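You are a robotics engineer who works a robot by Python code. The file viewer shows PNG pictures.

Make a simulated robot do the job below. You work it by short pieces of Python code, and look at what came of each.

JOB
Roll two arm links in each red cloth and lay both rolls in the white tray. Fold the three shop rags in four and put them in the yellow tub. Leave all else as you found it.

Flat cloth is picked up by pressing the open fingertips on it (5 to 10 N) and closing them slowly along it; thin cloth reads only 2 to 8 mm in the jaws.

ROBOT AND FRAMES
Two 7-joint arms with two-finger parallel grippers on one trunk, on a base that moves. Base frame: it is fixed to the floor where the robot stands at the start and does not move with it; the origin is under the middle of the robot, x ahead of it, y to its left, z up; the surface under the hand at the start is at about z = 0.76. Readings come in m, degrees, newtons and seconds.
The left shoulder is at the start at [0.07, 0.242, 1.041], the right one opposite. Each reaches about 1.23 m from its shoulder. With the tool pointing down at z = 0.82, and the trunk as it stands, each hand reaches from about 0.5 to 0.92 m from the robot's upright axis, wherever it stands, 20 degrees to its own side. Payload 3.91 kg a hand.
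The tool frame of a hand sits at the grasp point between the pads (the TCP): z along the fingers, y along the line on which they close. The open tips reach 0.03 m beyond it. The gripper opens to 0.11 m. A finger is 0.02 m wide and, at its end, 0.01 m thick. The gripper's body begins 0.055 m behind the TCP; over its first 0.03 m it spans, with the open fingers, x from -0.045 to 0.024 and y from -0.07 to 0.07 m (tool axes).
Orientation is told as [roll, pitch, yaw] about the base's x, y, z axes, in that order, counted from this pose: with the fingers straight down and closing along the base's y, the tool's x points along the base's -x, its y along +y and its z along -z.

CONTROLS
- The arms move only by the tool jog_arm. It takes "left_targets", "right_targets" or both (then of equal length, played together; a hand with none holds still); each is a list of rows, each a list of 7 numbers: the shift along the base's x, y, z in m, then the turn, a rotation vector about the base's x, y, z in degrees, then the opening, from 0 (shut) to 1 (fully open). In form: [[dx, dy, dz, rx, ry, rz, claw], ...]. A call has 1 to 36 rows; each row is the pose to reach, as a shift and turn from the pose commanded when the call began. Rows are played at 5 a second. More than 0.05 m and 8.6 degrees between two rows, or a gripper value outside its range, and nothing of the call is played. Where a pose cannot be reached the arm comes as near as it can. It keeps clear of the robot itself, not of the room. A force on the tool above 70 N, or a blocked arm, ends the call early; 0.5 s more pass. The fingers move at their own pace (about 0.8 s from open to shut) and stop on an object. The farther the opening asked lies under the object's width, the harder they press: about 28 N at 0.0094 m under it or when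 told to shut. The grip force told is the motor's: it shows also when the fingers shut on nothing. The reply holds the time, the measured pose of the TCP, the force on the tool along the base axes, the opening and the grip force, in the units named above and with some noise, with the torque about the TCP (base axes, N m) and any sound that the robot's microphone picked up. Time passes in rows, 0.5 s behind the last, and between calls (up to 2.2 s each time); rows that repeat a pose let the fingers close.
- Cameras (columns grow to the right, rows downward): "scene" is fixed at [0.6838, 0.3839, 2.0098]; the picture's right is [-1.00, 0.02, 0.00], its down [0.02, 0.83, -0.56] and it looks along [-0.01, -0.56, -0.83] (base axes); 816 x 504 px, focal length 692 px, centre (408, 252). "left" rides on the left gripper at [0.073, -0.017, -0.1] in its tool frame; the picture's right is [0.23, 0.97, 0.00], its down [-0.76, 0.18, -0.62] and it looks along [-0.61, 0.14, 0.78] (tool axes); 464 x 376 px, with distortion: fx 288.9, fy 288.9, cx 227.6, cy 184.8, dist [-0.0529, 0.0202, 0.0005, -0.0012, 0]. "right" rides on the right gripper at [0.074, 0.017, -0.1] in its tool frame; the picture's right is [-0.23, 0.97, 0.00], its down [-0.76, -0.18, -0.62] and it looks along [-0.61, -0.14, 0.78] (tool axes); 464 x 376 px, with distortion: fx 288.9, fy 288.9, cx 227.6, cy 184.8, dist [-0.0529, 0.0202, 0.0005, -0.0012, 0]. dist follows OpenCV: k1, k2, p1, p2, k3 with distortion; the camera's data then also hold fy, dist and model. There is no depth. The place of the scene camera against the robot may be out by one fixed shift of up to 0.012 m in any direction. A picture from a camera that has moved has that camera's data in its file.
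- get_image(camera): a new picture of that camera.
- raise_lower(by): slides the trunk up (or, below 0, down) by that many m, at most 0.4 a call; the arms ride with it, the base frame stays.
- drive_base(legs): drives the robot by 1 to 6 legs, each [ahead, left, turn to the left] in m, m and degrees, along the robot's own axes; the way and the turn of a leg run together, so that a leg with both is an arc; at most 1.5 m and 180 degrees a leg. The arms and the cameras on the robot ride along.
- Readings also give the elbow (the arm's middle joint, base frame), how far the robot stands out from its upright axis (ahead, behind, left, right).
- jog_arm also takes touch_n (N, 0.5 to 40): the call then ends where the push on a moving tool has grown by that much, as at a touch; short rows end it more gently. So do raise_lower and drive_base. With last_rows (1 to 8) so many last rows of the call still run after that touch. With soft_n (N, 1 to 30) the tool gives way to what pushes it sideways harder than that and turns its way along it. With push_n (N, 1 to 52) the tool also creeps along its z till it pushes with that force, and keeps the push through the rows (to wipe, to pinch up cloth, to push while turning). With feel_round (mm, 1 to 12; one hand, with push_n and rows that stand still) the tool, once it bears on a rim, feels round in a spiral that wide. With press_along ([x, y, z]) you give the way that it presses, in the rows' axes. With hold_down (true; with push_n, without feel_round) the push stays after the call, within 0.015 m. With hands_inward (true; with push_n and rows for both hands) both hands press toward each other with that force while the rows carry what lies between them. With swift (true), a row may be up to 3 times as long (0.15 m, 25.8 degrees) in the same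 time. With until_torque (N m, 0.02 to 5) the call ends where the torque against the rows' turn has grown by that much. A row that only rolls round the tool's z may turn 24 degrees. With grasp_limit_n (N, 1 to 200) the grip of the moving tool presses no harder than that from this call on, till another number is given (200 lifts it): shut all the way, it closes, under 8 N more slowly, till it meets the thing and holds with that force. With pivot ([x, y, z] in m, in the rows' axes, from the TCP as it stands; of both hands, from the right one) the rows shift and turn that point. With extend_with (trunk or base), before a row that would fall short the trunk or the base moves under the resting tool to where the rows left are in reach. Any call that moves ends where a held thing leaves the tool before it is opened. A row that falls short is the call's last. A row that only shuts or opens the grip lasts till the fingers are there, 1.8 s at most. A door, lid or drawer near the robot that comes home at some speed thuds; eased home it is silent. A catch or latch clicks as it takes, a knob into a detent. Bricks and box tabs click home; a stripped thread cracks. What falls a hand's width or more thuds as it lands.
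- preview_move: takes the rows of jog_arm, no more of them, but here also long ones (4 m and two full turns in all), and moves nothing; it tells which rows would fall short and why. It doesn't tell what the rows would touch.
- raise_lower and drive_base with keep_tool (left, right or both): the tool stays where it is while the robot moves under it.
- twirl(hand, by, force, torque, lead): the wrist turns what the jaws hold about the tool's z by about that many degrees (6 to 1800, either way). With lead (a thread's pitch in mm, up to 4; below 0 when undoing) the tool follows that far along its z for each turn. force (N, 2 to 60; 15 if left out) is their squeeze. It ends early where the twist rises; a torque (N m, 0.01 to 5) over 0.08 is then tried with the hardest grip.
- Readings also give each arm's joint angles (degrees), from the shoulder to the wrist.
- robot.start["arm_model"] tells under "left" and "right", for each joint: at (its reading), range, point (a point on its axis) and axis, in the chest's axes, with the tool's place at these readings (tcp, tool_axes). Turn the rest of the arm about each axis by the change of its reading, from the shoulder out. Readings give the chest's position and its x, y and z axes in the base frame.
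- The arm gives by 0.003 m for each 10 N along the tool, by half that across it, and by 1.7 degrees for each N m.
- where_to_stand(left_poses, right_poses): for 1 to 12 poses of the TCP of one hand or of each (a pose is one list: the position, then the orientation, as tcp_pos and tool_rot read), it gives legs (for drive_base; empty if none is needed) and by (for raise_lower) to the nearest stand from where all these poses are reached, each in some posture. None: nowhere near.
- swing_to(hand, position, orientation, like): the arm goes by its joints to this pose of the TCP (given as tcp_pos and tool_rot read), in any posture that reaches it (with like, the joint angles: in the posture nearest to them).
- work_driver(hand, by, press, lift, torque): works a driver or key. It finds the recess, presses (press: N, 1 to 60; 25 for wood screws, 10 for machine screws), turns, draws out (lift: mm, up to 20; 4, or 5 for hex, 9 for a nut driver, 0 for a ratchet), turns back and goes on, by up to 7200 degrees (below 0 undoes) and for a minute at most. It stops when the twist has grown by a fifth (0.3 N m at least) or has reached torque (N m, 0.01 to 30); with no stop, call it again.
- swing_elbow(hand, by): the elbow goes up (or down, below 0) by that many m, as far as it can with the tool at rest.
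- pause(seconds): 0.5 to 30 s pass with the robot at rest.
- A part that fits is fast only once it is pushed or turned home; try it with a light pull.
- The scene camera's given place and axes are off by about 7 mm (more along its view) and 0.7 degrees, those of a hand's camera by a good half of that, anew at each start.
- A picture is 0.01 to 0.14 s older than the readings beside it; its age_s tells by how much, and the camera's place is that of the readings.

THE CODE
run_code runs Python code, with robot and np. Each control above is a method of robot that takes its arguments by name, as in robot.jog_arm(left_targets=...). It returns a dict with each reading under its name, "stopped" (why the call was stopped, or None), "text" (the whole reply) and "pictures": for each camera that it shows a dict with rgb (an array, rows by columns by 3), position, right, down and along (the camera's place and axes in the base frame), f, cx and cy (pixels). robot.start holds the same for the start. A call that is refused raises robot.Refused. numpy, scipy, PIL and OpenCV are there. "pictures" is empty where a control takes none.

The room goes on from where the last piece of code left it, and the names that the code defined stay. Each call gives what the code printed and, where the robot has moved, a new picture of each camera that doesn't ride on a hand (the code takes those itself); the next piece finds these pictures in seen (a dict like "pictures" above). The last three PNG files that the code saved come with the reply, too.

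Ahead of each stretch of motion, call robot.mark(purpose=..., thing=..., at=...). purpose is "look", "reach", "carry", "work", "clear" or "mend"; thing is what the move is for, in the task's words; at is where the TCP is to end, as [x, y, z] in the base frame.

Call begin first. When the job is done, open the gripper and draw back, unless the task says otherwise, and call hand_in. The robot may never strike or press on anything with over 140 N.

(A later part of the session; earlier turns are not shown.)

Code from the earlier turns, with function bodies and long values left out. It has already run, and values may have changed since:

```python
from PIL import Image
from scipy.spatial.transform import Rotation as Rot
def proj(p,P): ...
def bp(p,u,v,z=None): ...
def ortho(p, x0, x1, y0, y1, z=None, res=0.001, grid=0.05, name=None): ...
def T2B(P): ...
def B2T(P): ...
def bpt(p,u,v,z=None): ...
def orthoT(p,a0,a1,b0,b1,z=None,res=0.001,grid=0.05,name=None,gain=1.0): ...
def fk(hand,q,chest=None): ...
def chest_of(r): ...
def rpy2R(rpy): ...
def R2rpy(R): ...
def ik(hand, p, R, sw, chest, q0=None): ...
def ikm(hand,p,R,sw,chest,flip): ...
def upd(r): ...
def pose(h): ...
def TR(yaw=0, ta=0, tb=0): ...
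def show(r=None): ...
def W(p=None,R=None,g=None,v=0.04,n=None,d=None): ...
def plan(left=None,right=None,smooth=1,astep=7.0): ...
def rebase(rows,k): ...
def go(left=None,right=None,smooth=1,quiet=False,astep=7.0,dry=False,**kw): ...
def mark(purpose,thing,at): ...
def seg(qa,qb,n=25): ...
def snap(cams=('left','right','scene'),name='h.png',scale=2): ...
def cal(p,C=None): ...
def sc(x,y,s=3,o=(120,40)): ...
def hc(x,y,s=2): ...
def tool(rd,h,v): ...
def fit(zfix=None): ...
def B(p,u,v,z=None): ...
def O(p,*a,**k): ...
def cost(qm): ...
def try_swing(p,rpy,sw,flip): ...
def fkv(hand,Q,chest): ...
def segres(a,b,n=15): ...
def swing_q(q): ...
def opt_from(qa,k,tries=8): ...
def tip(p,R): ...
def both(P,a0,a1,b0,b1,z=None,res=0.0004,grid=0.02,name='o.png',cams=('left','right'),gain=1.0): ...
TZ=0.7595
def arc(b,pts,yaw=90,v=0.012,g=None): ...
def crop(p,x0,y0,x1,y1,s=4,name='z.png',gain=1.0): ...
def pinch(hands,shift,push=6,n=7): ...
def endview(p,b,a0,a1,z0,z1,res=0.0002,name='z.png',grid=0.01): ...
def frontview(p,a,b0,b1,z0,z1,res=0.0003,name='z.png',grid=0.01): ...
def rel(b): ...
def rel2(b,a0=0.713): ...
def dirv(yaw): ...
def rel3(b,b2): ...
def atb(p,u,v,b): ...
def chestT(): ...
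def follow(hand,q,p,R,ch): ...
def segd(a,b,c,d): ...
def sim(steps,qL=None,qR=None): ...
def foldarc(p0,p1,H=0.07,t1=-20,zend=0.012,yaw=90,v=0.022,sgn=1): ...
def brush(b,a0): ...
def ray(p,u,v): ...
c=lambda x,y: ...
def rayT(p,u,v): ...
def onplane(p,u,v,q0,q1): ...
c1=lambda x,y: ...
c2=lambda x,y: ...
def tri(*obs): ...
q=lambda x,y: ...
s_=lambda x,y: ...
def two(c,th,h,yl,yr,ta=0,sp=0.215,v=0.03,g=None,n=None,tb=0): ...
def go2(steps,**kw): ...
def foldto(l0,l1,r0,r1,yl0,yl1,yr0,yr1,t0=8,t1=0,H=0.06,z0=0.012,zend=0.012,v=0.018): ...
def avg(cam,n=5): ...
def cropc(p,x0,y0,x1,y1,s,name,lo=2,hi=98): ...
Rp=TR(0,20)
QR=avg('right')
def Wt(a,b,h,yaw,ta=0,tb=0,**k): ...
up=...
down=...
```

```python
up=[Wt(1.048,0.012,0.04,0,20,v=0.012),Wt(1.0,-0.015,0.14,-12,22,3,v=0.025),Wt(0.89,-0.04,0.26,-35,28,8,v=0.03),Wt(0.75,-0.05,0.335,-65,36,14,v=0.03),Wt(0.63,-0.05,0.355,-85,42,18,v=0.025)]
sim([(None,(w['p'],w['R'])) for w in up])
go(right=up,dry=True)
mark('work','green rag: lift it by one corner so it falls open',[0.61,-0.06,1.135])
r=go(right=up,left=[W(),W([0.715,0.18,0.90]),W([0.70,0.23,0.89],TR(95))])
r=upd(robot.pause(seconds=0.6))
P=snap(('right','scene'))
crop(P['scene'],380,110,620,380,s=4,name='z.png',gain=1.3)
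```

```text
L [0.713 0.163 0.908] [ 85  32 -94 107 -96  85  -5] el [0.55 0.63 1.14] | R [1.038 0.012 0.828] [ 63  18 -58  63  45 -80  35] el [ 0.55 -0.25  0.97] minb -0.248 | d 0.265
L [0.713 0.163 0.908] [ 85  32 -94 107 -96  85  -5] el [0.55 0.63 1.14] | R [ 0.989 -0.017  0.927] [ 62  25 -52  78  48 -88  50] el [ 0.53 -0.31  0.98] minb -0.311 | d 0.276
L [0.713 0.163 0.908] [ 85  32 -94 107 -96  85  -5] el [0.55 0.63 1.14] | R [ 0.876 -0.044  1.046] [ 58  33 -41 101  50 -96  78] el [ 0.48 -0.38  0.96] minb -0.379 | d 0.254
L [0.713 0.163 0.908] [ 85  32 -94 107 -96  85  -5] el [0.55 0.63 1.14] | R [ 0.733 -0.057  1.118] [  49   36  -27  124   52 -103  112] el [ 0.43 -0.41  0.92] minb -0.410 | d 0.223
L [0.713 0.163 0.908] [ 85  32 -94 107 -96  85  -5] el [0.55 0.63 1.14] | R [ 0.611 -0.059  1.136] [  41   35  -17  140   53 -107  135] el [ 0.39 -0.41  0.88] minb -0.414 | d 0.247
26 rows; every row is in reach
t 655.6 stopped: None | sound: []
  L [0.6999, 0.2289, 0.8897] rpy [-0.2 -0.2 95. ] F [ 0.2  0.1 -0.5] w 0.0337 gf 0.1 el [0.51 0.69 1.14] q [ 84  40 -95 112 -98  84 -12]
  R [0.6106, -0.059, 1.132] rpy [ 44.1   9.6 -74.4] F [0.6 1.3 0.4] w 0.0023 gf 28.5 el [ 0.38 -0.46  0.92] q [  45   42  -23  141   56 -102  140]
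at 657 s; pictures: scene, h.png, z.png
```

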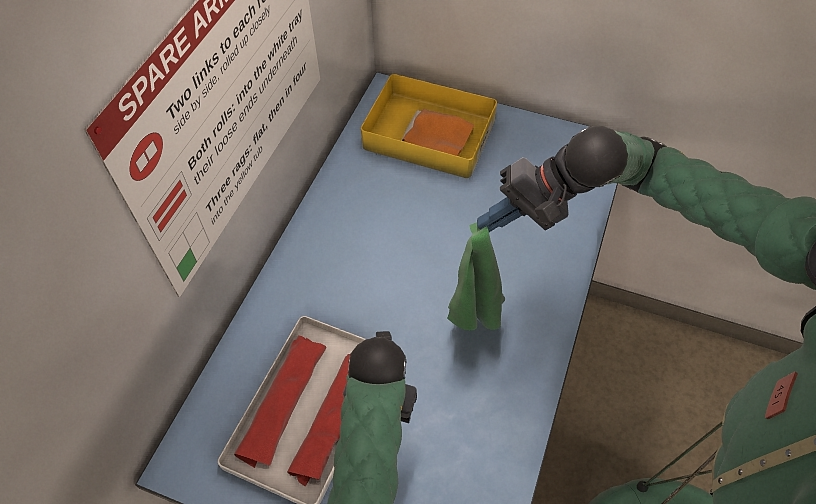

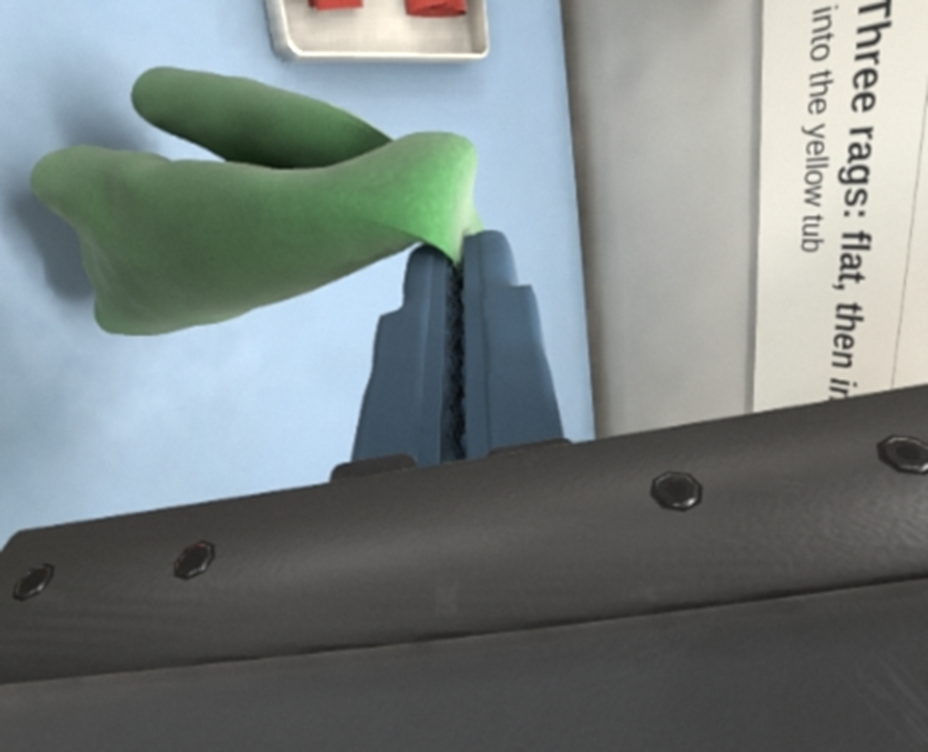

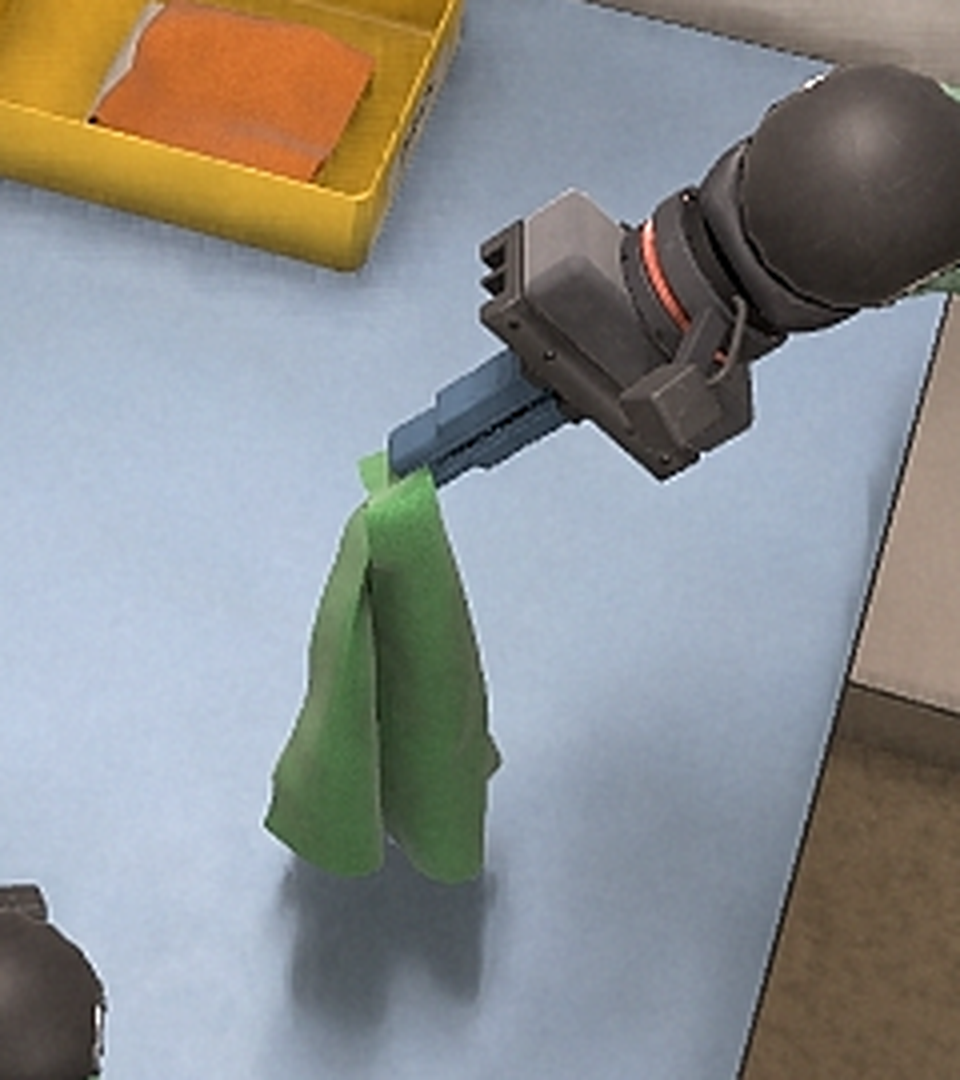

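```python
down=[Wt(0.635,-0.075,0.315,-87,38,15,v=0.02),Wt(0.645,-0.135,0.235,-90,30,10,v=0.02),Wt(0.66,-0.21,0.15,-90,20,6,v=0.02),Wt(0.675,-0.29,0.07,-90,9,3,v=0.02),Wt(0.685,-0.335,0.025,-90,2,0,v=0.018),Wt(0.69,-0.365,0.010,-90,0,0,v=0.012)]
sim([(None,(w['p'],w['R'])) for w in down])
go(right=down,dry=True)
```

```text
L [0.693 0.231 0.897] [ 84  40 -95 112 -98  84 -12] el [0.51 0.69 1.14] | R [ 0.617 -0.083  1.097] [  41   44  -23  139   56 -101  140] el [ 0.35 -0.48  0.91] minb -0.477 | d 0.322
L [0.693 0.231 0.897] [ 84  40 -95 112 -98  84 -12] el [0.51 0.69 1.14] | R [ 0.63 -0.14  1.02] [ 33  50 -22 135  56 -99 139] el [ 0.29 -0.51  0.9 ] minb -0.511 | d 0.376
L [0.693 0.231 0.897] [ 84  40 -95 112 -98  84 -12] el [0.51 0.69 1.14] | R [ 0.65  -0.213  0.938] [ 26  54 -21 126  58 -97 133] el [ 0.24 -0.54  0.91] minb -0.540 | d 0.446
L [0.693 0.231 0.897] [ 84  40 -95 112 -98  84 -12] el [0.51 0.69 1.14] | R [ 0.67  -0.292  0.859] [ 24  57 -23 115  61 -97 124] el [ 0.23 -0.55  0.92] minb -0.553 | d 0.524
L [0.693 0.231 0.897] [ 84  40 -95 112 -98  84 -12] el [0.51 0.69 1.14] | R [ 0.684 -0.335  0.814] [  25   57  -26  108   61 -100  120] el [ 0.23 -0.55  0.92] minb -0.553 | d 0.566
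L [0.693 0.231 0.897] [ 84  40 -95 112 -98  84 -12] el [0.51 0.69 1.14] | R [ 0.69  -0.365  0.8  ] [ 25  57 -26 104  62 -99 116] el [ 0.23 -0.55  0.93] minb -0.554 | d 0.596
28 rows; every row is in reach
at 659 s; pictures: scene
```

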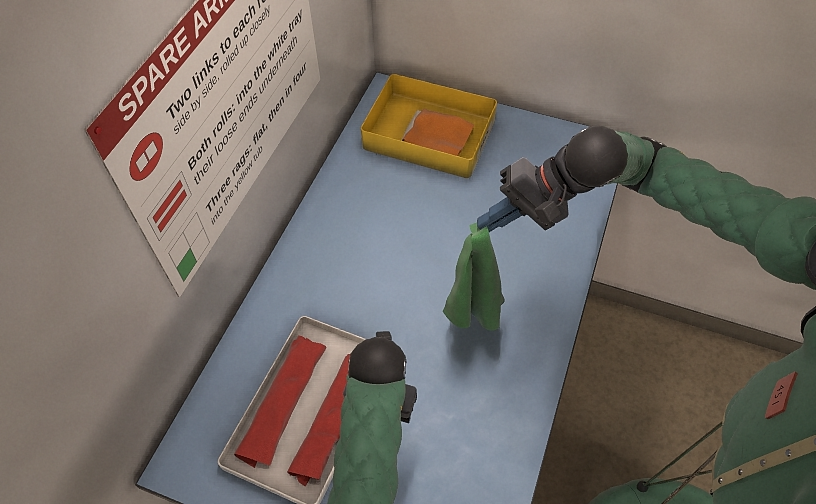

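```python
mark('work','green rag: lay it out',[0.69,-0.365,0.80])
r=go(right=down)
S=avg('scene',3); QR=avg('right',3)
Image.fromarray(QR['rgb']).resize((928,752),Image.LANCZOS).save('h.png')
O(S,0.48,0.88,-0.42,0.06,z=TZ+0.003,res=0.0005,grid=0.02,name='o.png',gain=1.3)
```

```text
t 665.0 stopped: None | sound: []
  L [0.7, 0.2288, 0.8897] rpy [-0.1 -0.2 95.1] F [ 0.4  0.1 -0.4] w 0.0337 gf 0.1 el [0.51 0.69 1.14] q [ 84  40 -95 112 -98  84 -12]
  R [0.69, -0.3656, 0.7997] rpy [  0.1   0.3 -90. ] F [0.5 0.9 0.3] w 0.0023 gf 28.6 el [ 0.23 -0.56  0.93] q [ 25  58 -26 105  62 -99 117]
at 665 s; pictures: scene, h.png, o.png
```

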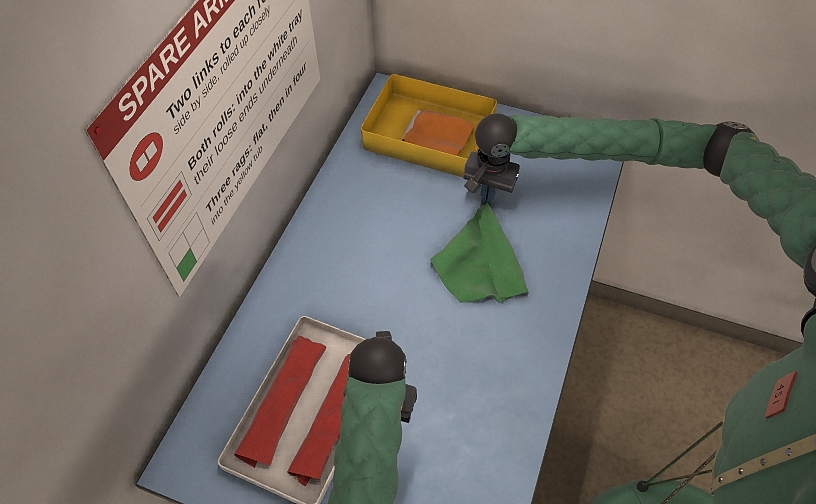

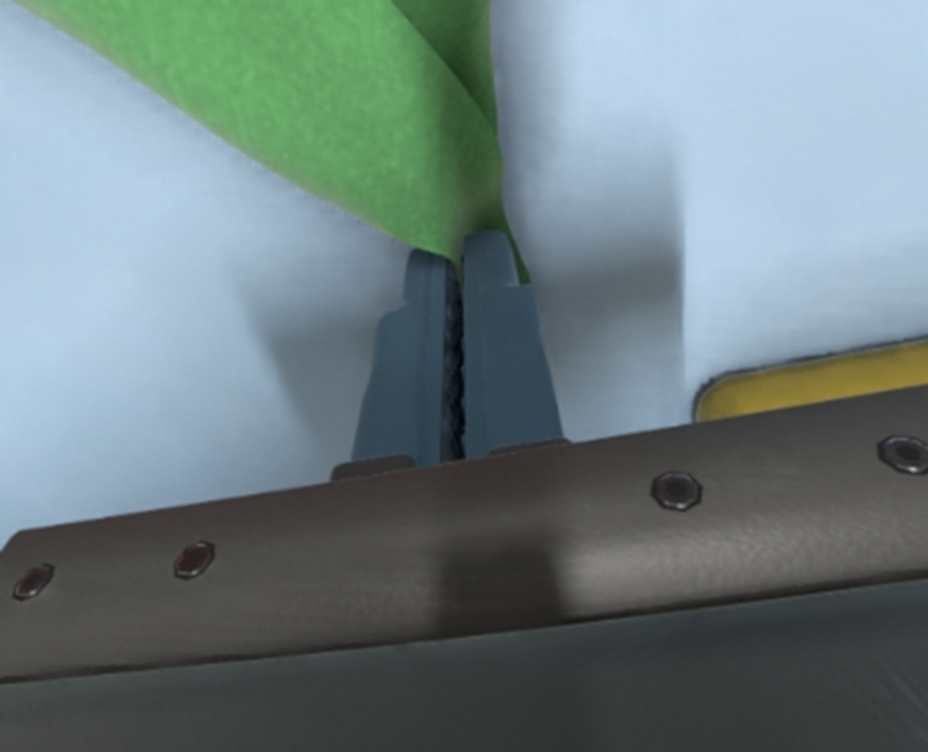

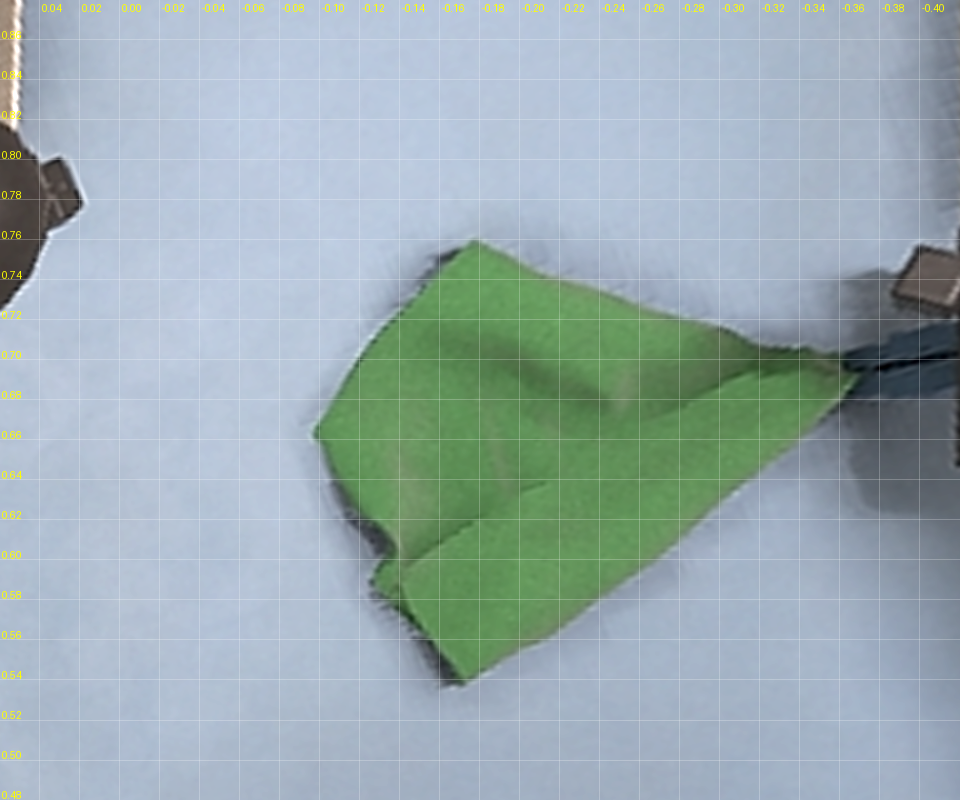

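```python
mark('reach','green rag: second corner',[0.735,-0.18,0.795])
r=go(left=[W([0.71,0.02,0.885],TR(80),v=0.045),W([0.72,-0.135,0.865],TR(65),g=0.044,v=0.035)])
QL=avg('left',5)
Image.fromarray(np.clip(QL['rgb']*1.4,0,255).astype(np.uint8)).resize((1392,1128),Image.LANCZOS).save('h.png')
O(QL,0.56,0.82,-0.26,-0.04,z=TZ+0.003,res=0.0003,grid=0.02,name='o.png',gain=1.5)
```

```text
t 667.7 stopped: None | sound: []
  L [0.7198, -0.1347, 0.8655] rpy [ 0.  -0.2 64.9] F [ 0.4  0.1 -0.2] w 0.0436 gf 0.0 el [0.61 0.36 1.12] q [ 83   2 -95  84 -97  84 -33]
  R [0.6898, -0.3653, 0.7992] rpy [  0.1   0.2 -90. ] F [0.6 0.6 0.1] w 0.0023 gf 28.3 el [ 0.23 -0.56  0.93] q [ 25  58 -26 106  62 -99 117]
at 668 s; pictures: scene, h.png, o.png
```

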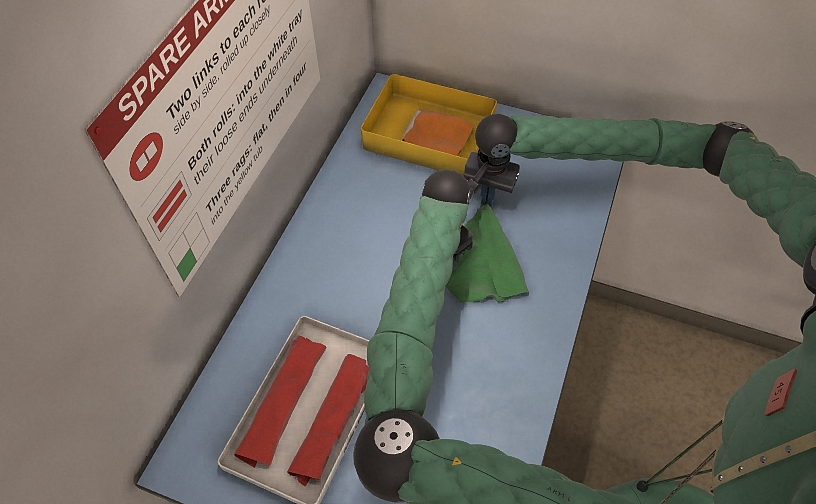

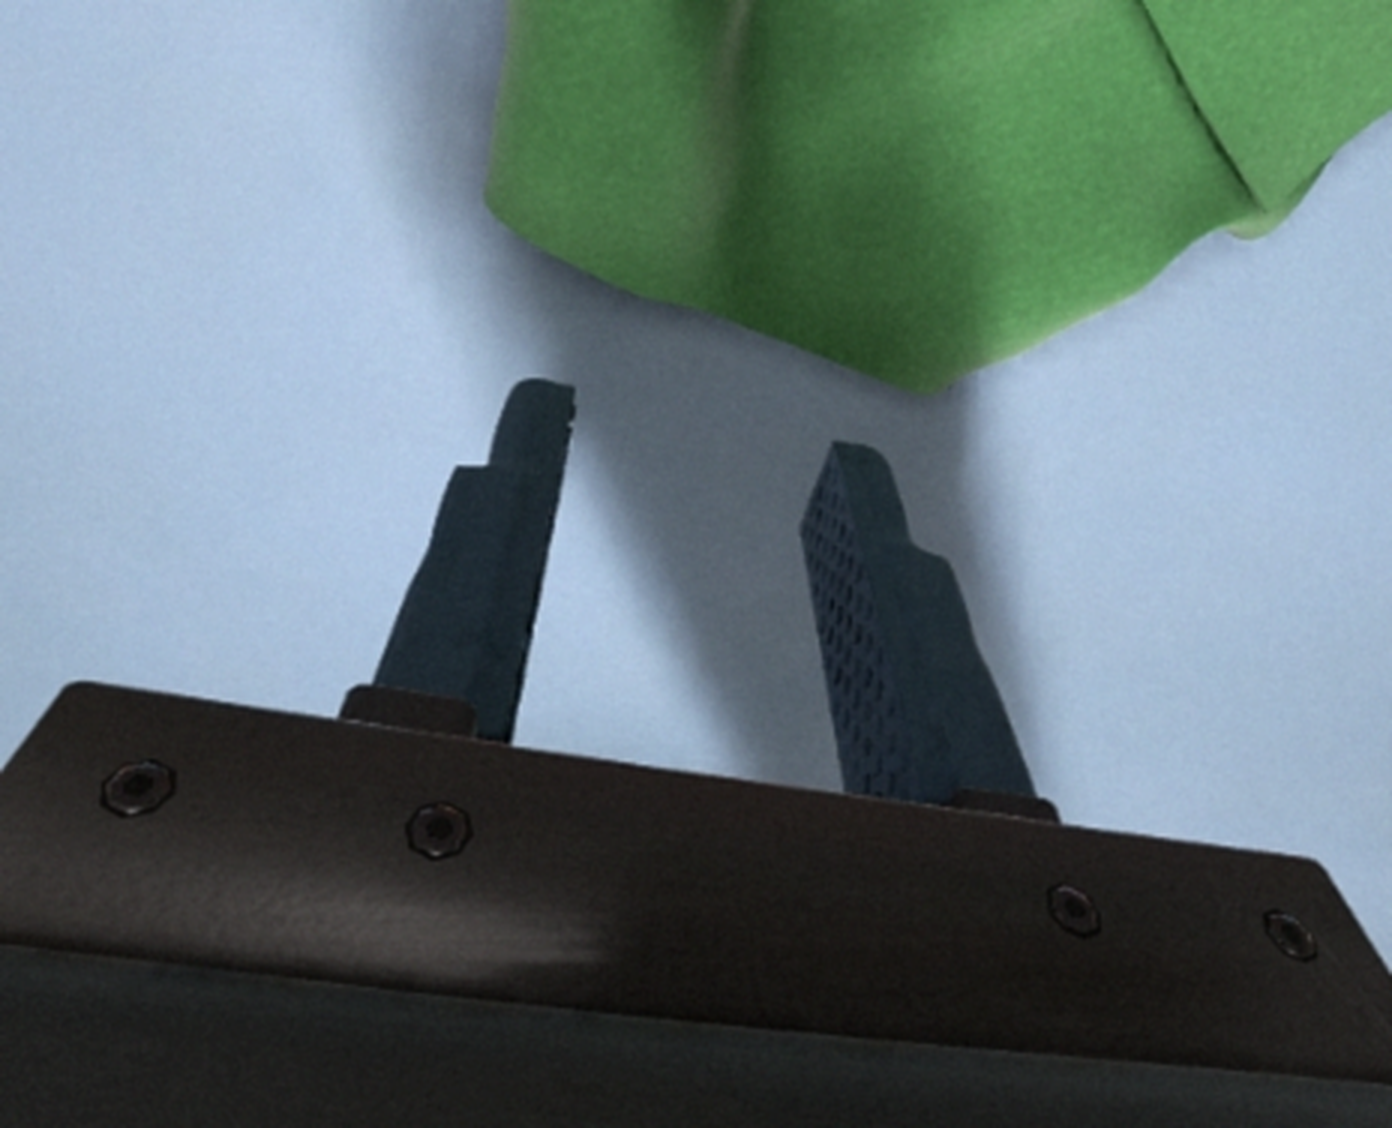

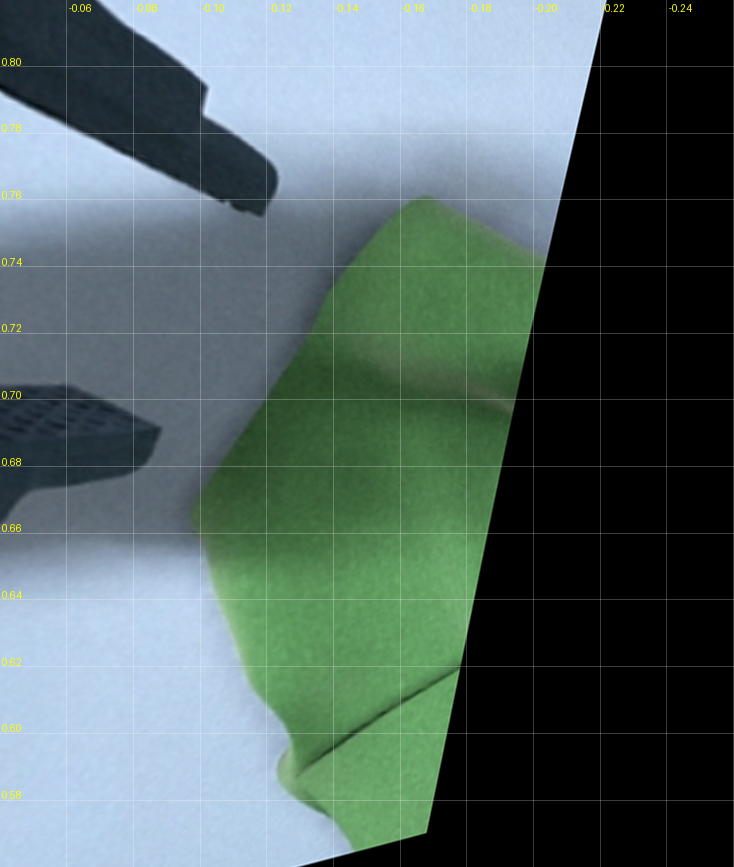

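```python
def lean(R,d,ang):
    d=np.r_[d[:2],0.]; d/=np.linalg.norm(d); return Rot.from_rotvec(np.cross([0,0,-1.],d)*np.radians(ang)).as_matrix()@R
RL=lean(TR(70),[-0.342,-0.94],10); RR=TR(-90,0,16)
camL=lambda p,R:p+R@np.array([0.073,-0.017,-0.1]); camR=lambda p,R:p+R@np.array([0.074,0.017,-0.1])
pl=tip([0.732,-0.180,TZ+0.007],RL); pr=tip([0.683,-0.362,TZ+0.013],RR)
print(camL(pl,RL),camR(pr,RR),np.linalg.norm(camL(pl,RL)-camR(pr,RR)))
left=[W(tip([0.731,-0.172,TZ+0.04],RL),RL,g=0.056,v=0.015),W(pl+[0,0,0.008],v=0.012),W(pl,v=0.005)]
right=[W(pr,RR,v=0.01),W(),W()]
go(left=left,right=right,dry=True)
r=go(left=left,right=right)
P=snap(('left','right'))
```

```text
[ 0.731 -0.232  0.907] [ 0.7   -0.327  0.918] 0.10009809416405514
10 rows; every row is in reach
t 669.9 stopped: None | sound: []
  L [0.7337, -0.1758, 0.7957] rpy [ 0.1 10.3 70. ] F [ 0.2  0.2 -0.1] w 0.0554 gf 0.1 el [0.59 0.34 1.06] q [ 76   0 -94  76 -97  74 -34]
  R [0.6825, -0.3702, 0.8016] rpy [  0.2  15.8 -89.9] F [1.2 0.9 0.4] w 0.0023 gf 27.7 el [ 0.2  -0.56  0.92] q [ 19  58 -18 103  76 -94 113]
at 670 s; pictures: scene, h.png
```

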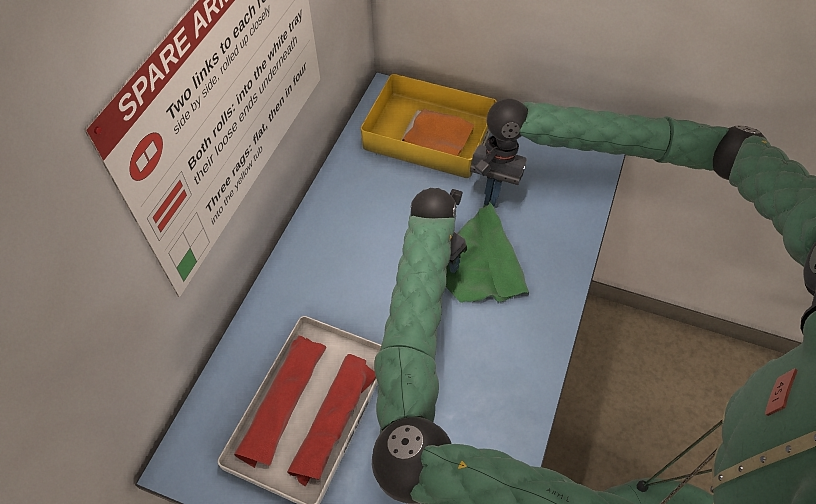

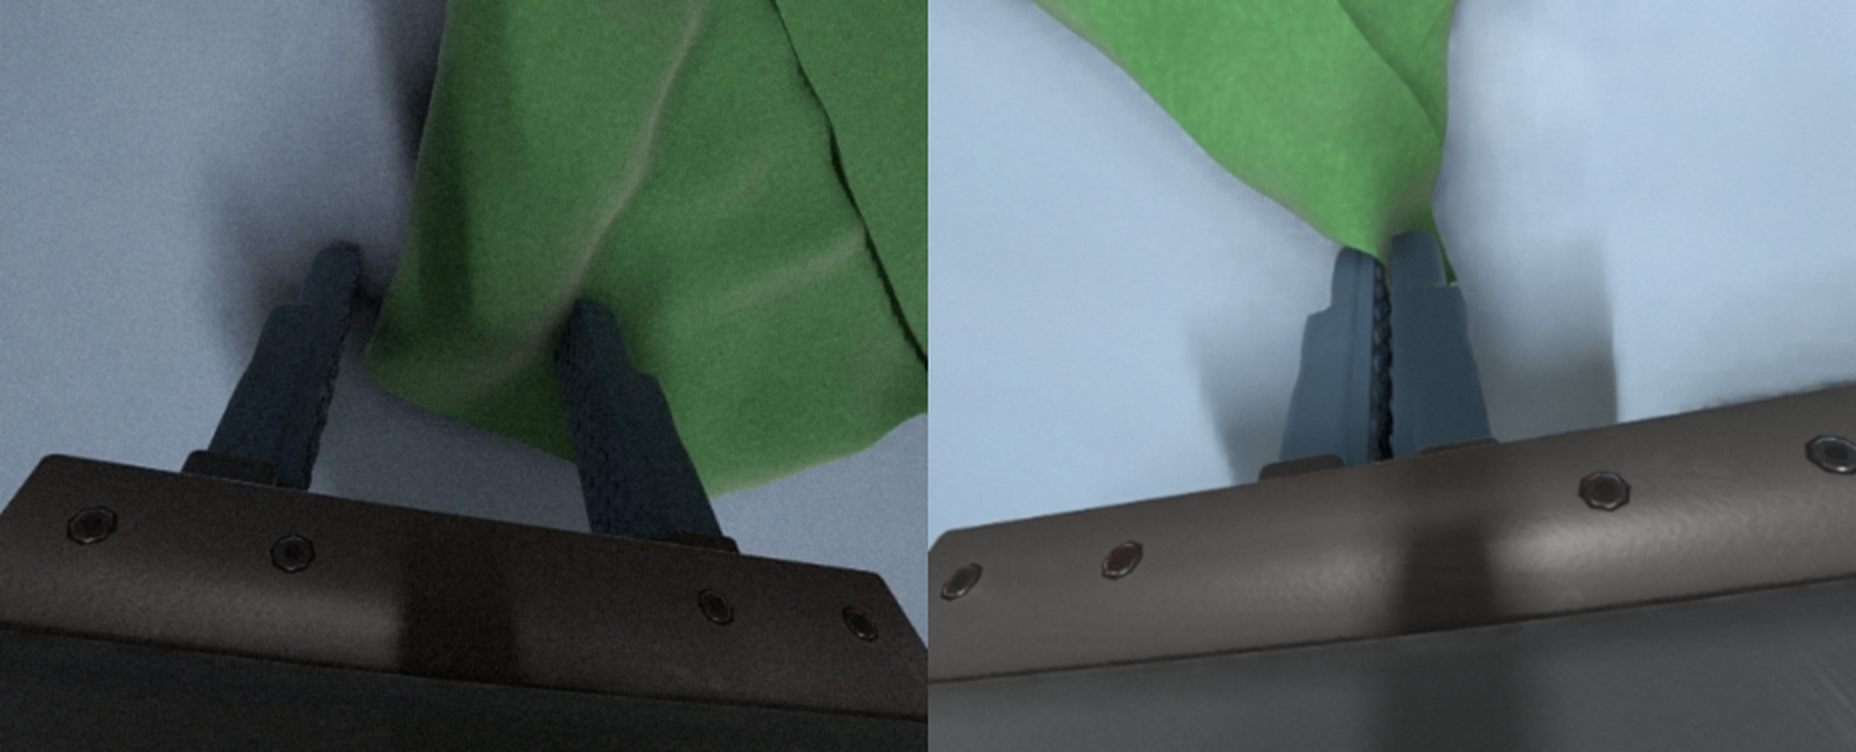

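```python
mark('work','green rag: take the lobe',[0.733,-0.177,0.794])
r=go(left=[W(n=2),W(g=0.0,n=7),W(n=2)],smooth=0,push_n=4,grasp_limit_n=25)
P=snap(('left','right'))
```

```text
t 673.9 stopped: None | sound: []
  L [0.7335, -0.1764, 0.7938] rpy [-0.1 10.2 69.9] F [0.8 0.3 4. ] w 0.0036 gf 27.8 el [0.59 0.34 1.06] q [ 76   0 -94  76 -97  74 -34]
  R [0.6825, -0.3702, 0.8016] rpy [  0.2  15.8 -89.9] F [1.2 0.9 0.3] w 0.0023 gf 28.0 el [ 0.2  -0.56  0.92] q [ 19  58 -18 103  76 -94 112]
at 674 s; pictures: scene, h.png
```

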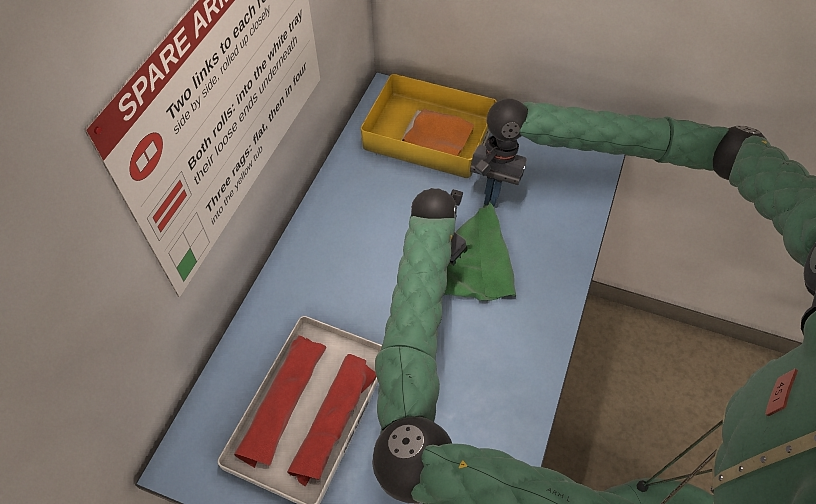

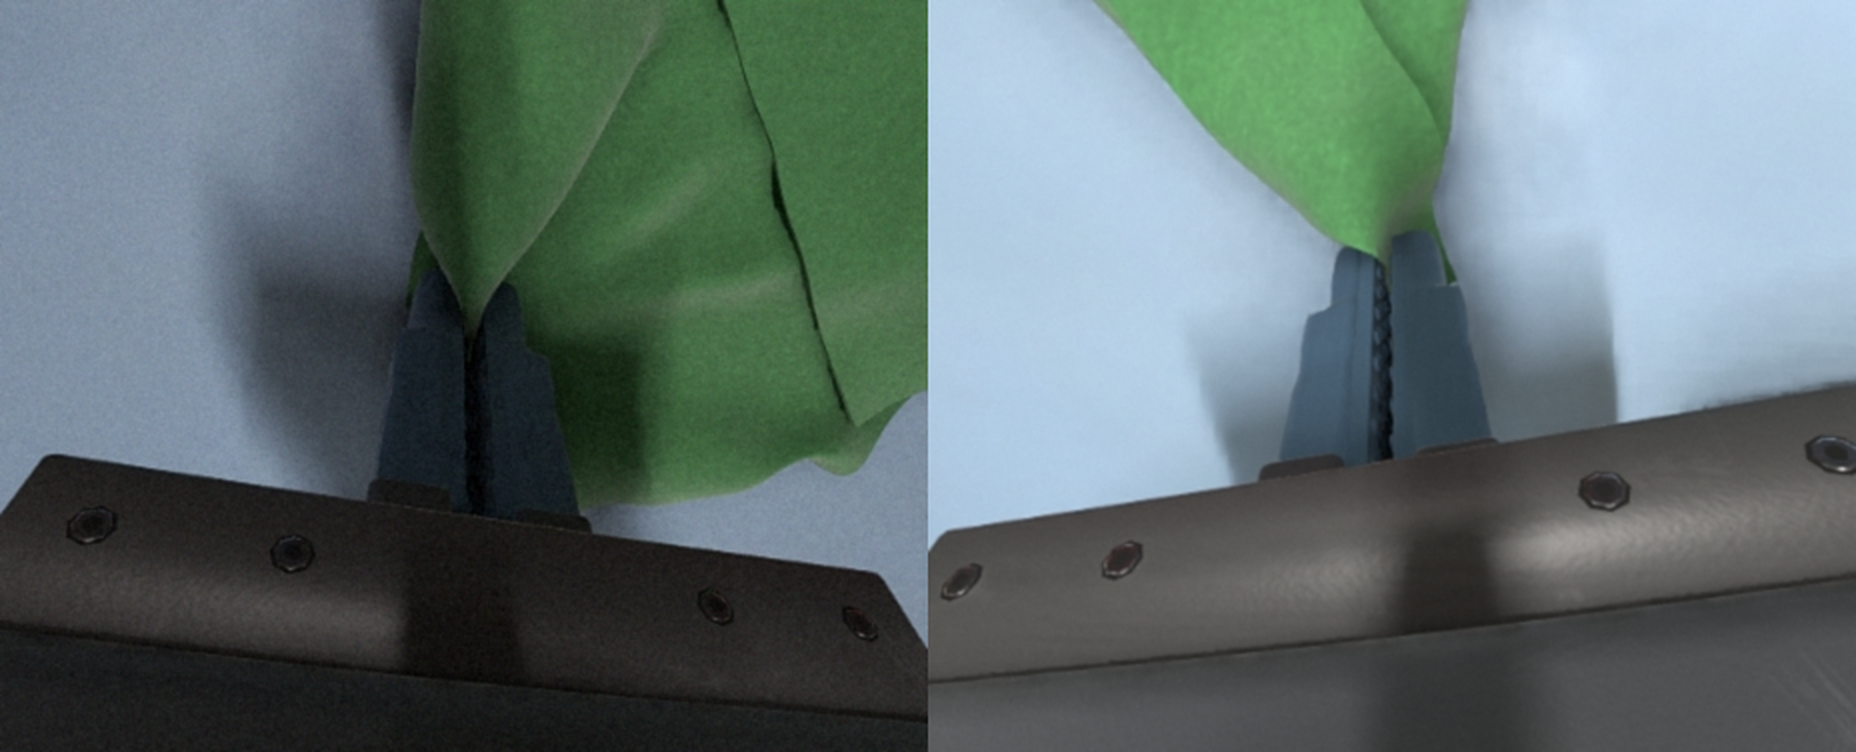

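```python
st=[two((0.707,-0.27),-105,0.025,70,-90,0,0.188,v=0.01,tb=13),two((0.715,-0.235),-101,0.10,74,-86,8,0.19,v=0.025,tb=13),two((0.75,-0.17),-95,0.19,80,-82,17,0.191,tb=13),two((0.795,-0.115),-90,0.275,85,-78,25,0.192,v=0.025,tb=13)]
sim([((l['p'],l['R']),(x['p'],x['R'])) for l,x in st])
go2(st,dry=True)
mark('work','green rag: hang it between both hands',[0.785,-0.115,1.06])
r=go2(st)
r=upd(robot.pause(seconds=0.6)); show()
P=snap()
crop(P['scene'],330,130,560,380,s=4,name='z.png',gain=1.2)
```

```text
L [ 0.731 -0.172  0.814] [  76    1  -93   79 -100   71  -32] el [0.6  0.35 1.06] | R [ 0.683 -0.368  0.814] [ 22  58 -20 103  74 -96 114] el [ 0.21 -0.56  0.92] minb -0.564 | d 0.201
L [ 0.729 -0.135  0.888] [  82    7  -93   89 -105   72  -23] el [0.61 0.4  1.11] | R [ 0.693 -0.335  0.888] [ 24  58 -18 109  73 -95 114] el [ 0.22 -0.57  0.93] minb -0.565 | d 0.203
L [ 0.75  -0.068  0.977] [  87   14  -91   97 -108   74  -16] el [0.6  0.47 1.17] | R [ 0.733 -0.272  0.977] [ 35  53 -21 112  69 -97 115] el [ 0.29 -0.54  0.93] minb -0.561 | d 0.204
L [ 0.783 -0.012  1.061] [  92   20  -88  101 -110   75  -14] el [0.59 0.52 1.21] | R [ 0.783 -0.218  1.061] [ 46  47 -24 111  64 -98 113] el [ 0.37 -0.5   0.95] minb -0.531 | d 0.205
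17 rows; every row is in reach
t 677.9 stopped: None | sound: []
  L [0.7831, -0.0118, 1.0593] rpy [-26.2   9.6  79.9] F [ 0.2  0.1 -0.7] w 0.0033 gf 28.1 el [0.59 0.52 1.21] q [  92   20  -88  102 -111   76  -13]
  R [0.7834, -0.2185, 1.0606] rpy [ 27.2   6.8 -73.6] F [0.4 1.1 0. ] w 0.0023 gf 27.9 el [ 0.36 -0.5   0.95] q [ 46  48 -23 112  65 -99 114]
t 678.6 stopped: None | sound: []
  L [0.783, -0.0117, 1.0592] rpy [-26.2   9.6  79.9] F [ 0.1  0.1 -0.7] w 0.0033 gf 28.3 el [0.59 0.52 1.21] q [  92   20  -88  102 -111   76  -13]
  R [0.7833, -0.2185, 1.0605] rpy [ 27.2   6.8 -73.6] F [ 0.4  1.  -0.2] w 0.0023 gf 28.1 el [ 0.36 -0.5   0.95] q [ 46  48 -23 112  65 -99 114]
at 679 s; pictures: scene, h.png, z.png
```

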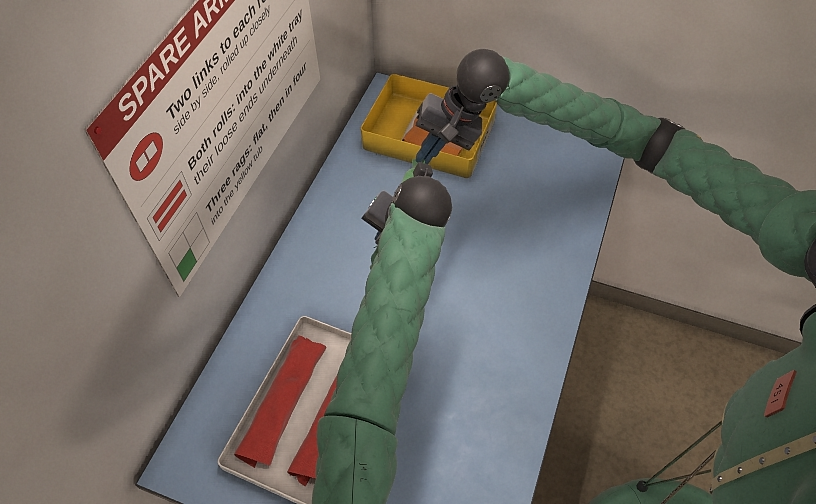

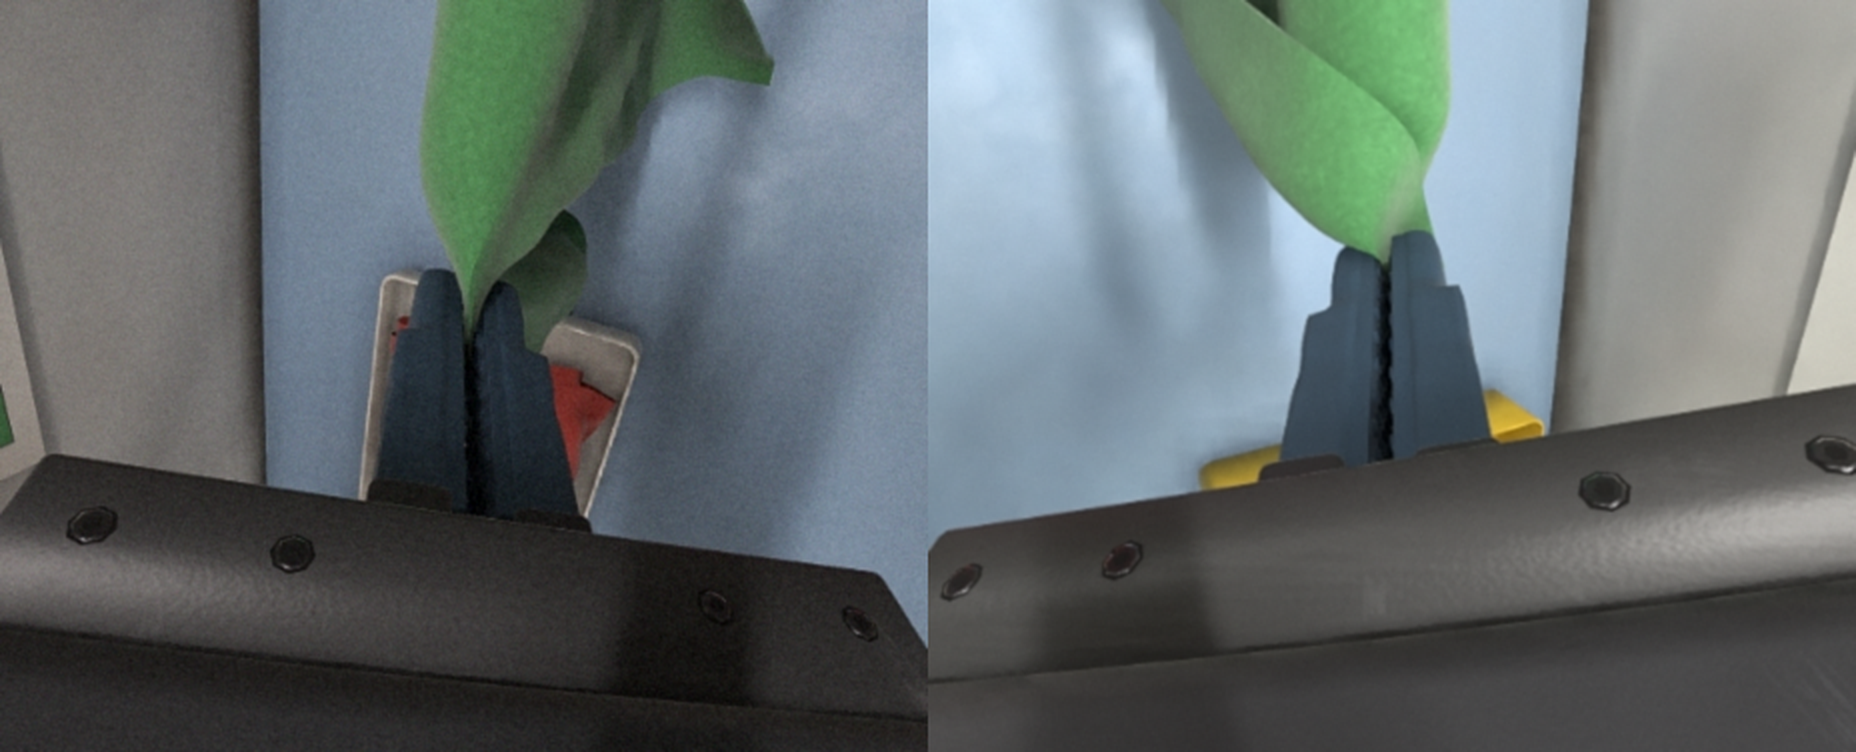

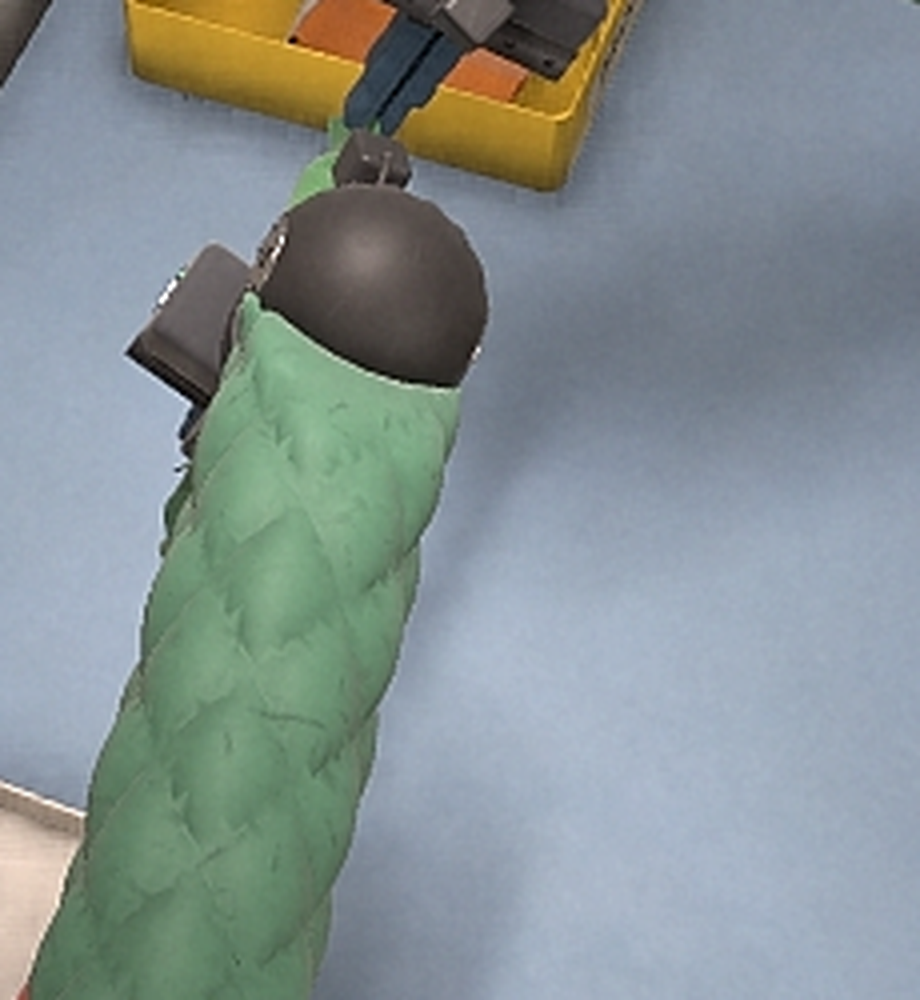

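```python
r=go(right=[W(d=[0,-0.045,0],v=0.004)],smooth=0,touch_n=1.5)
r=upd(robot.pause(seconds=0.6)); show()
P=snap()
crop(P['scene'],330,130,560,380,s=4,name='z.png',gain=1.2)
```

```text
t 681.9 stopped: stopped in row 9 (right hand): the force on the tool changed by as much as was asked; the commanded pose now lies on the row's line, as far along as the tool got | sound: []
  L [0.7831, -0.0118, 1.0591] rpy [-26.2   9.6  79.9] F [ 0.1 -1.5 -0.6] w 0.0033 gf 28.8 el [0.59 0.52 1.21] q [  92   20  -88  102 -111   76  -13]
  R [0.7832, -0.2431, 1.0606] rpy [ 27.2   6.8 -73.5] F [0.4 2.5 0.4] w 0.0023 gf 27.9 el [ 0.35 -0.51  0.96] q [ 45  50 -22 111  66 -98 112]
t 682.6 stopped: None | sound: []
  L [0.783, -0.012, 1.0591] rpy [-26.2   9.6  79.9] F [ 0.2 -1.4 -0.5] w 0.0033 gf 28.3 el [0.59 0.52 1.21] q [  92   20  -88  102 -111   76  -13]
  R [0.7832, -0.2433, 1.0605] rpy [ 27.2   6.8 -73.5] F [0.5 2.6 0.3] w 0.0023 gf 28.0 el [ 0.35 -0.51  0.96] q [ 45  50 -22 111  66 -98 112]
at 683 s; pictures: scene, h.png, z.png
```

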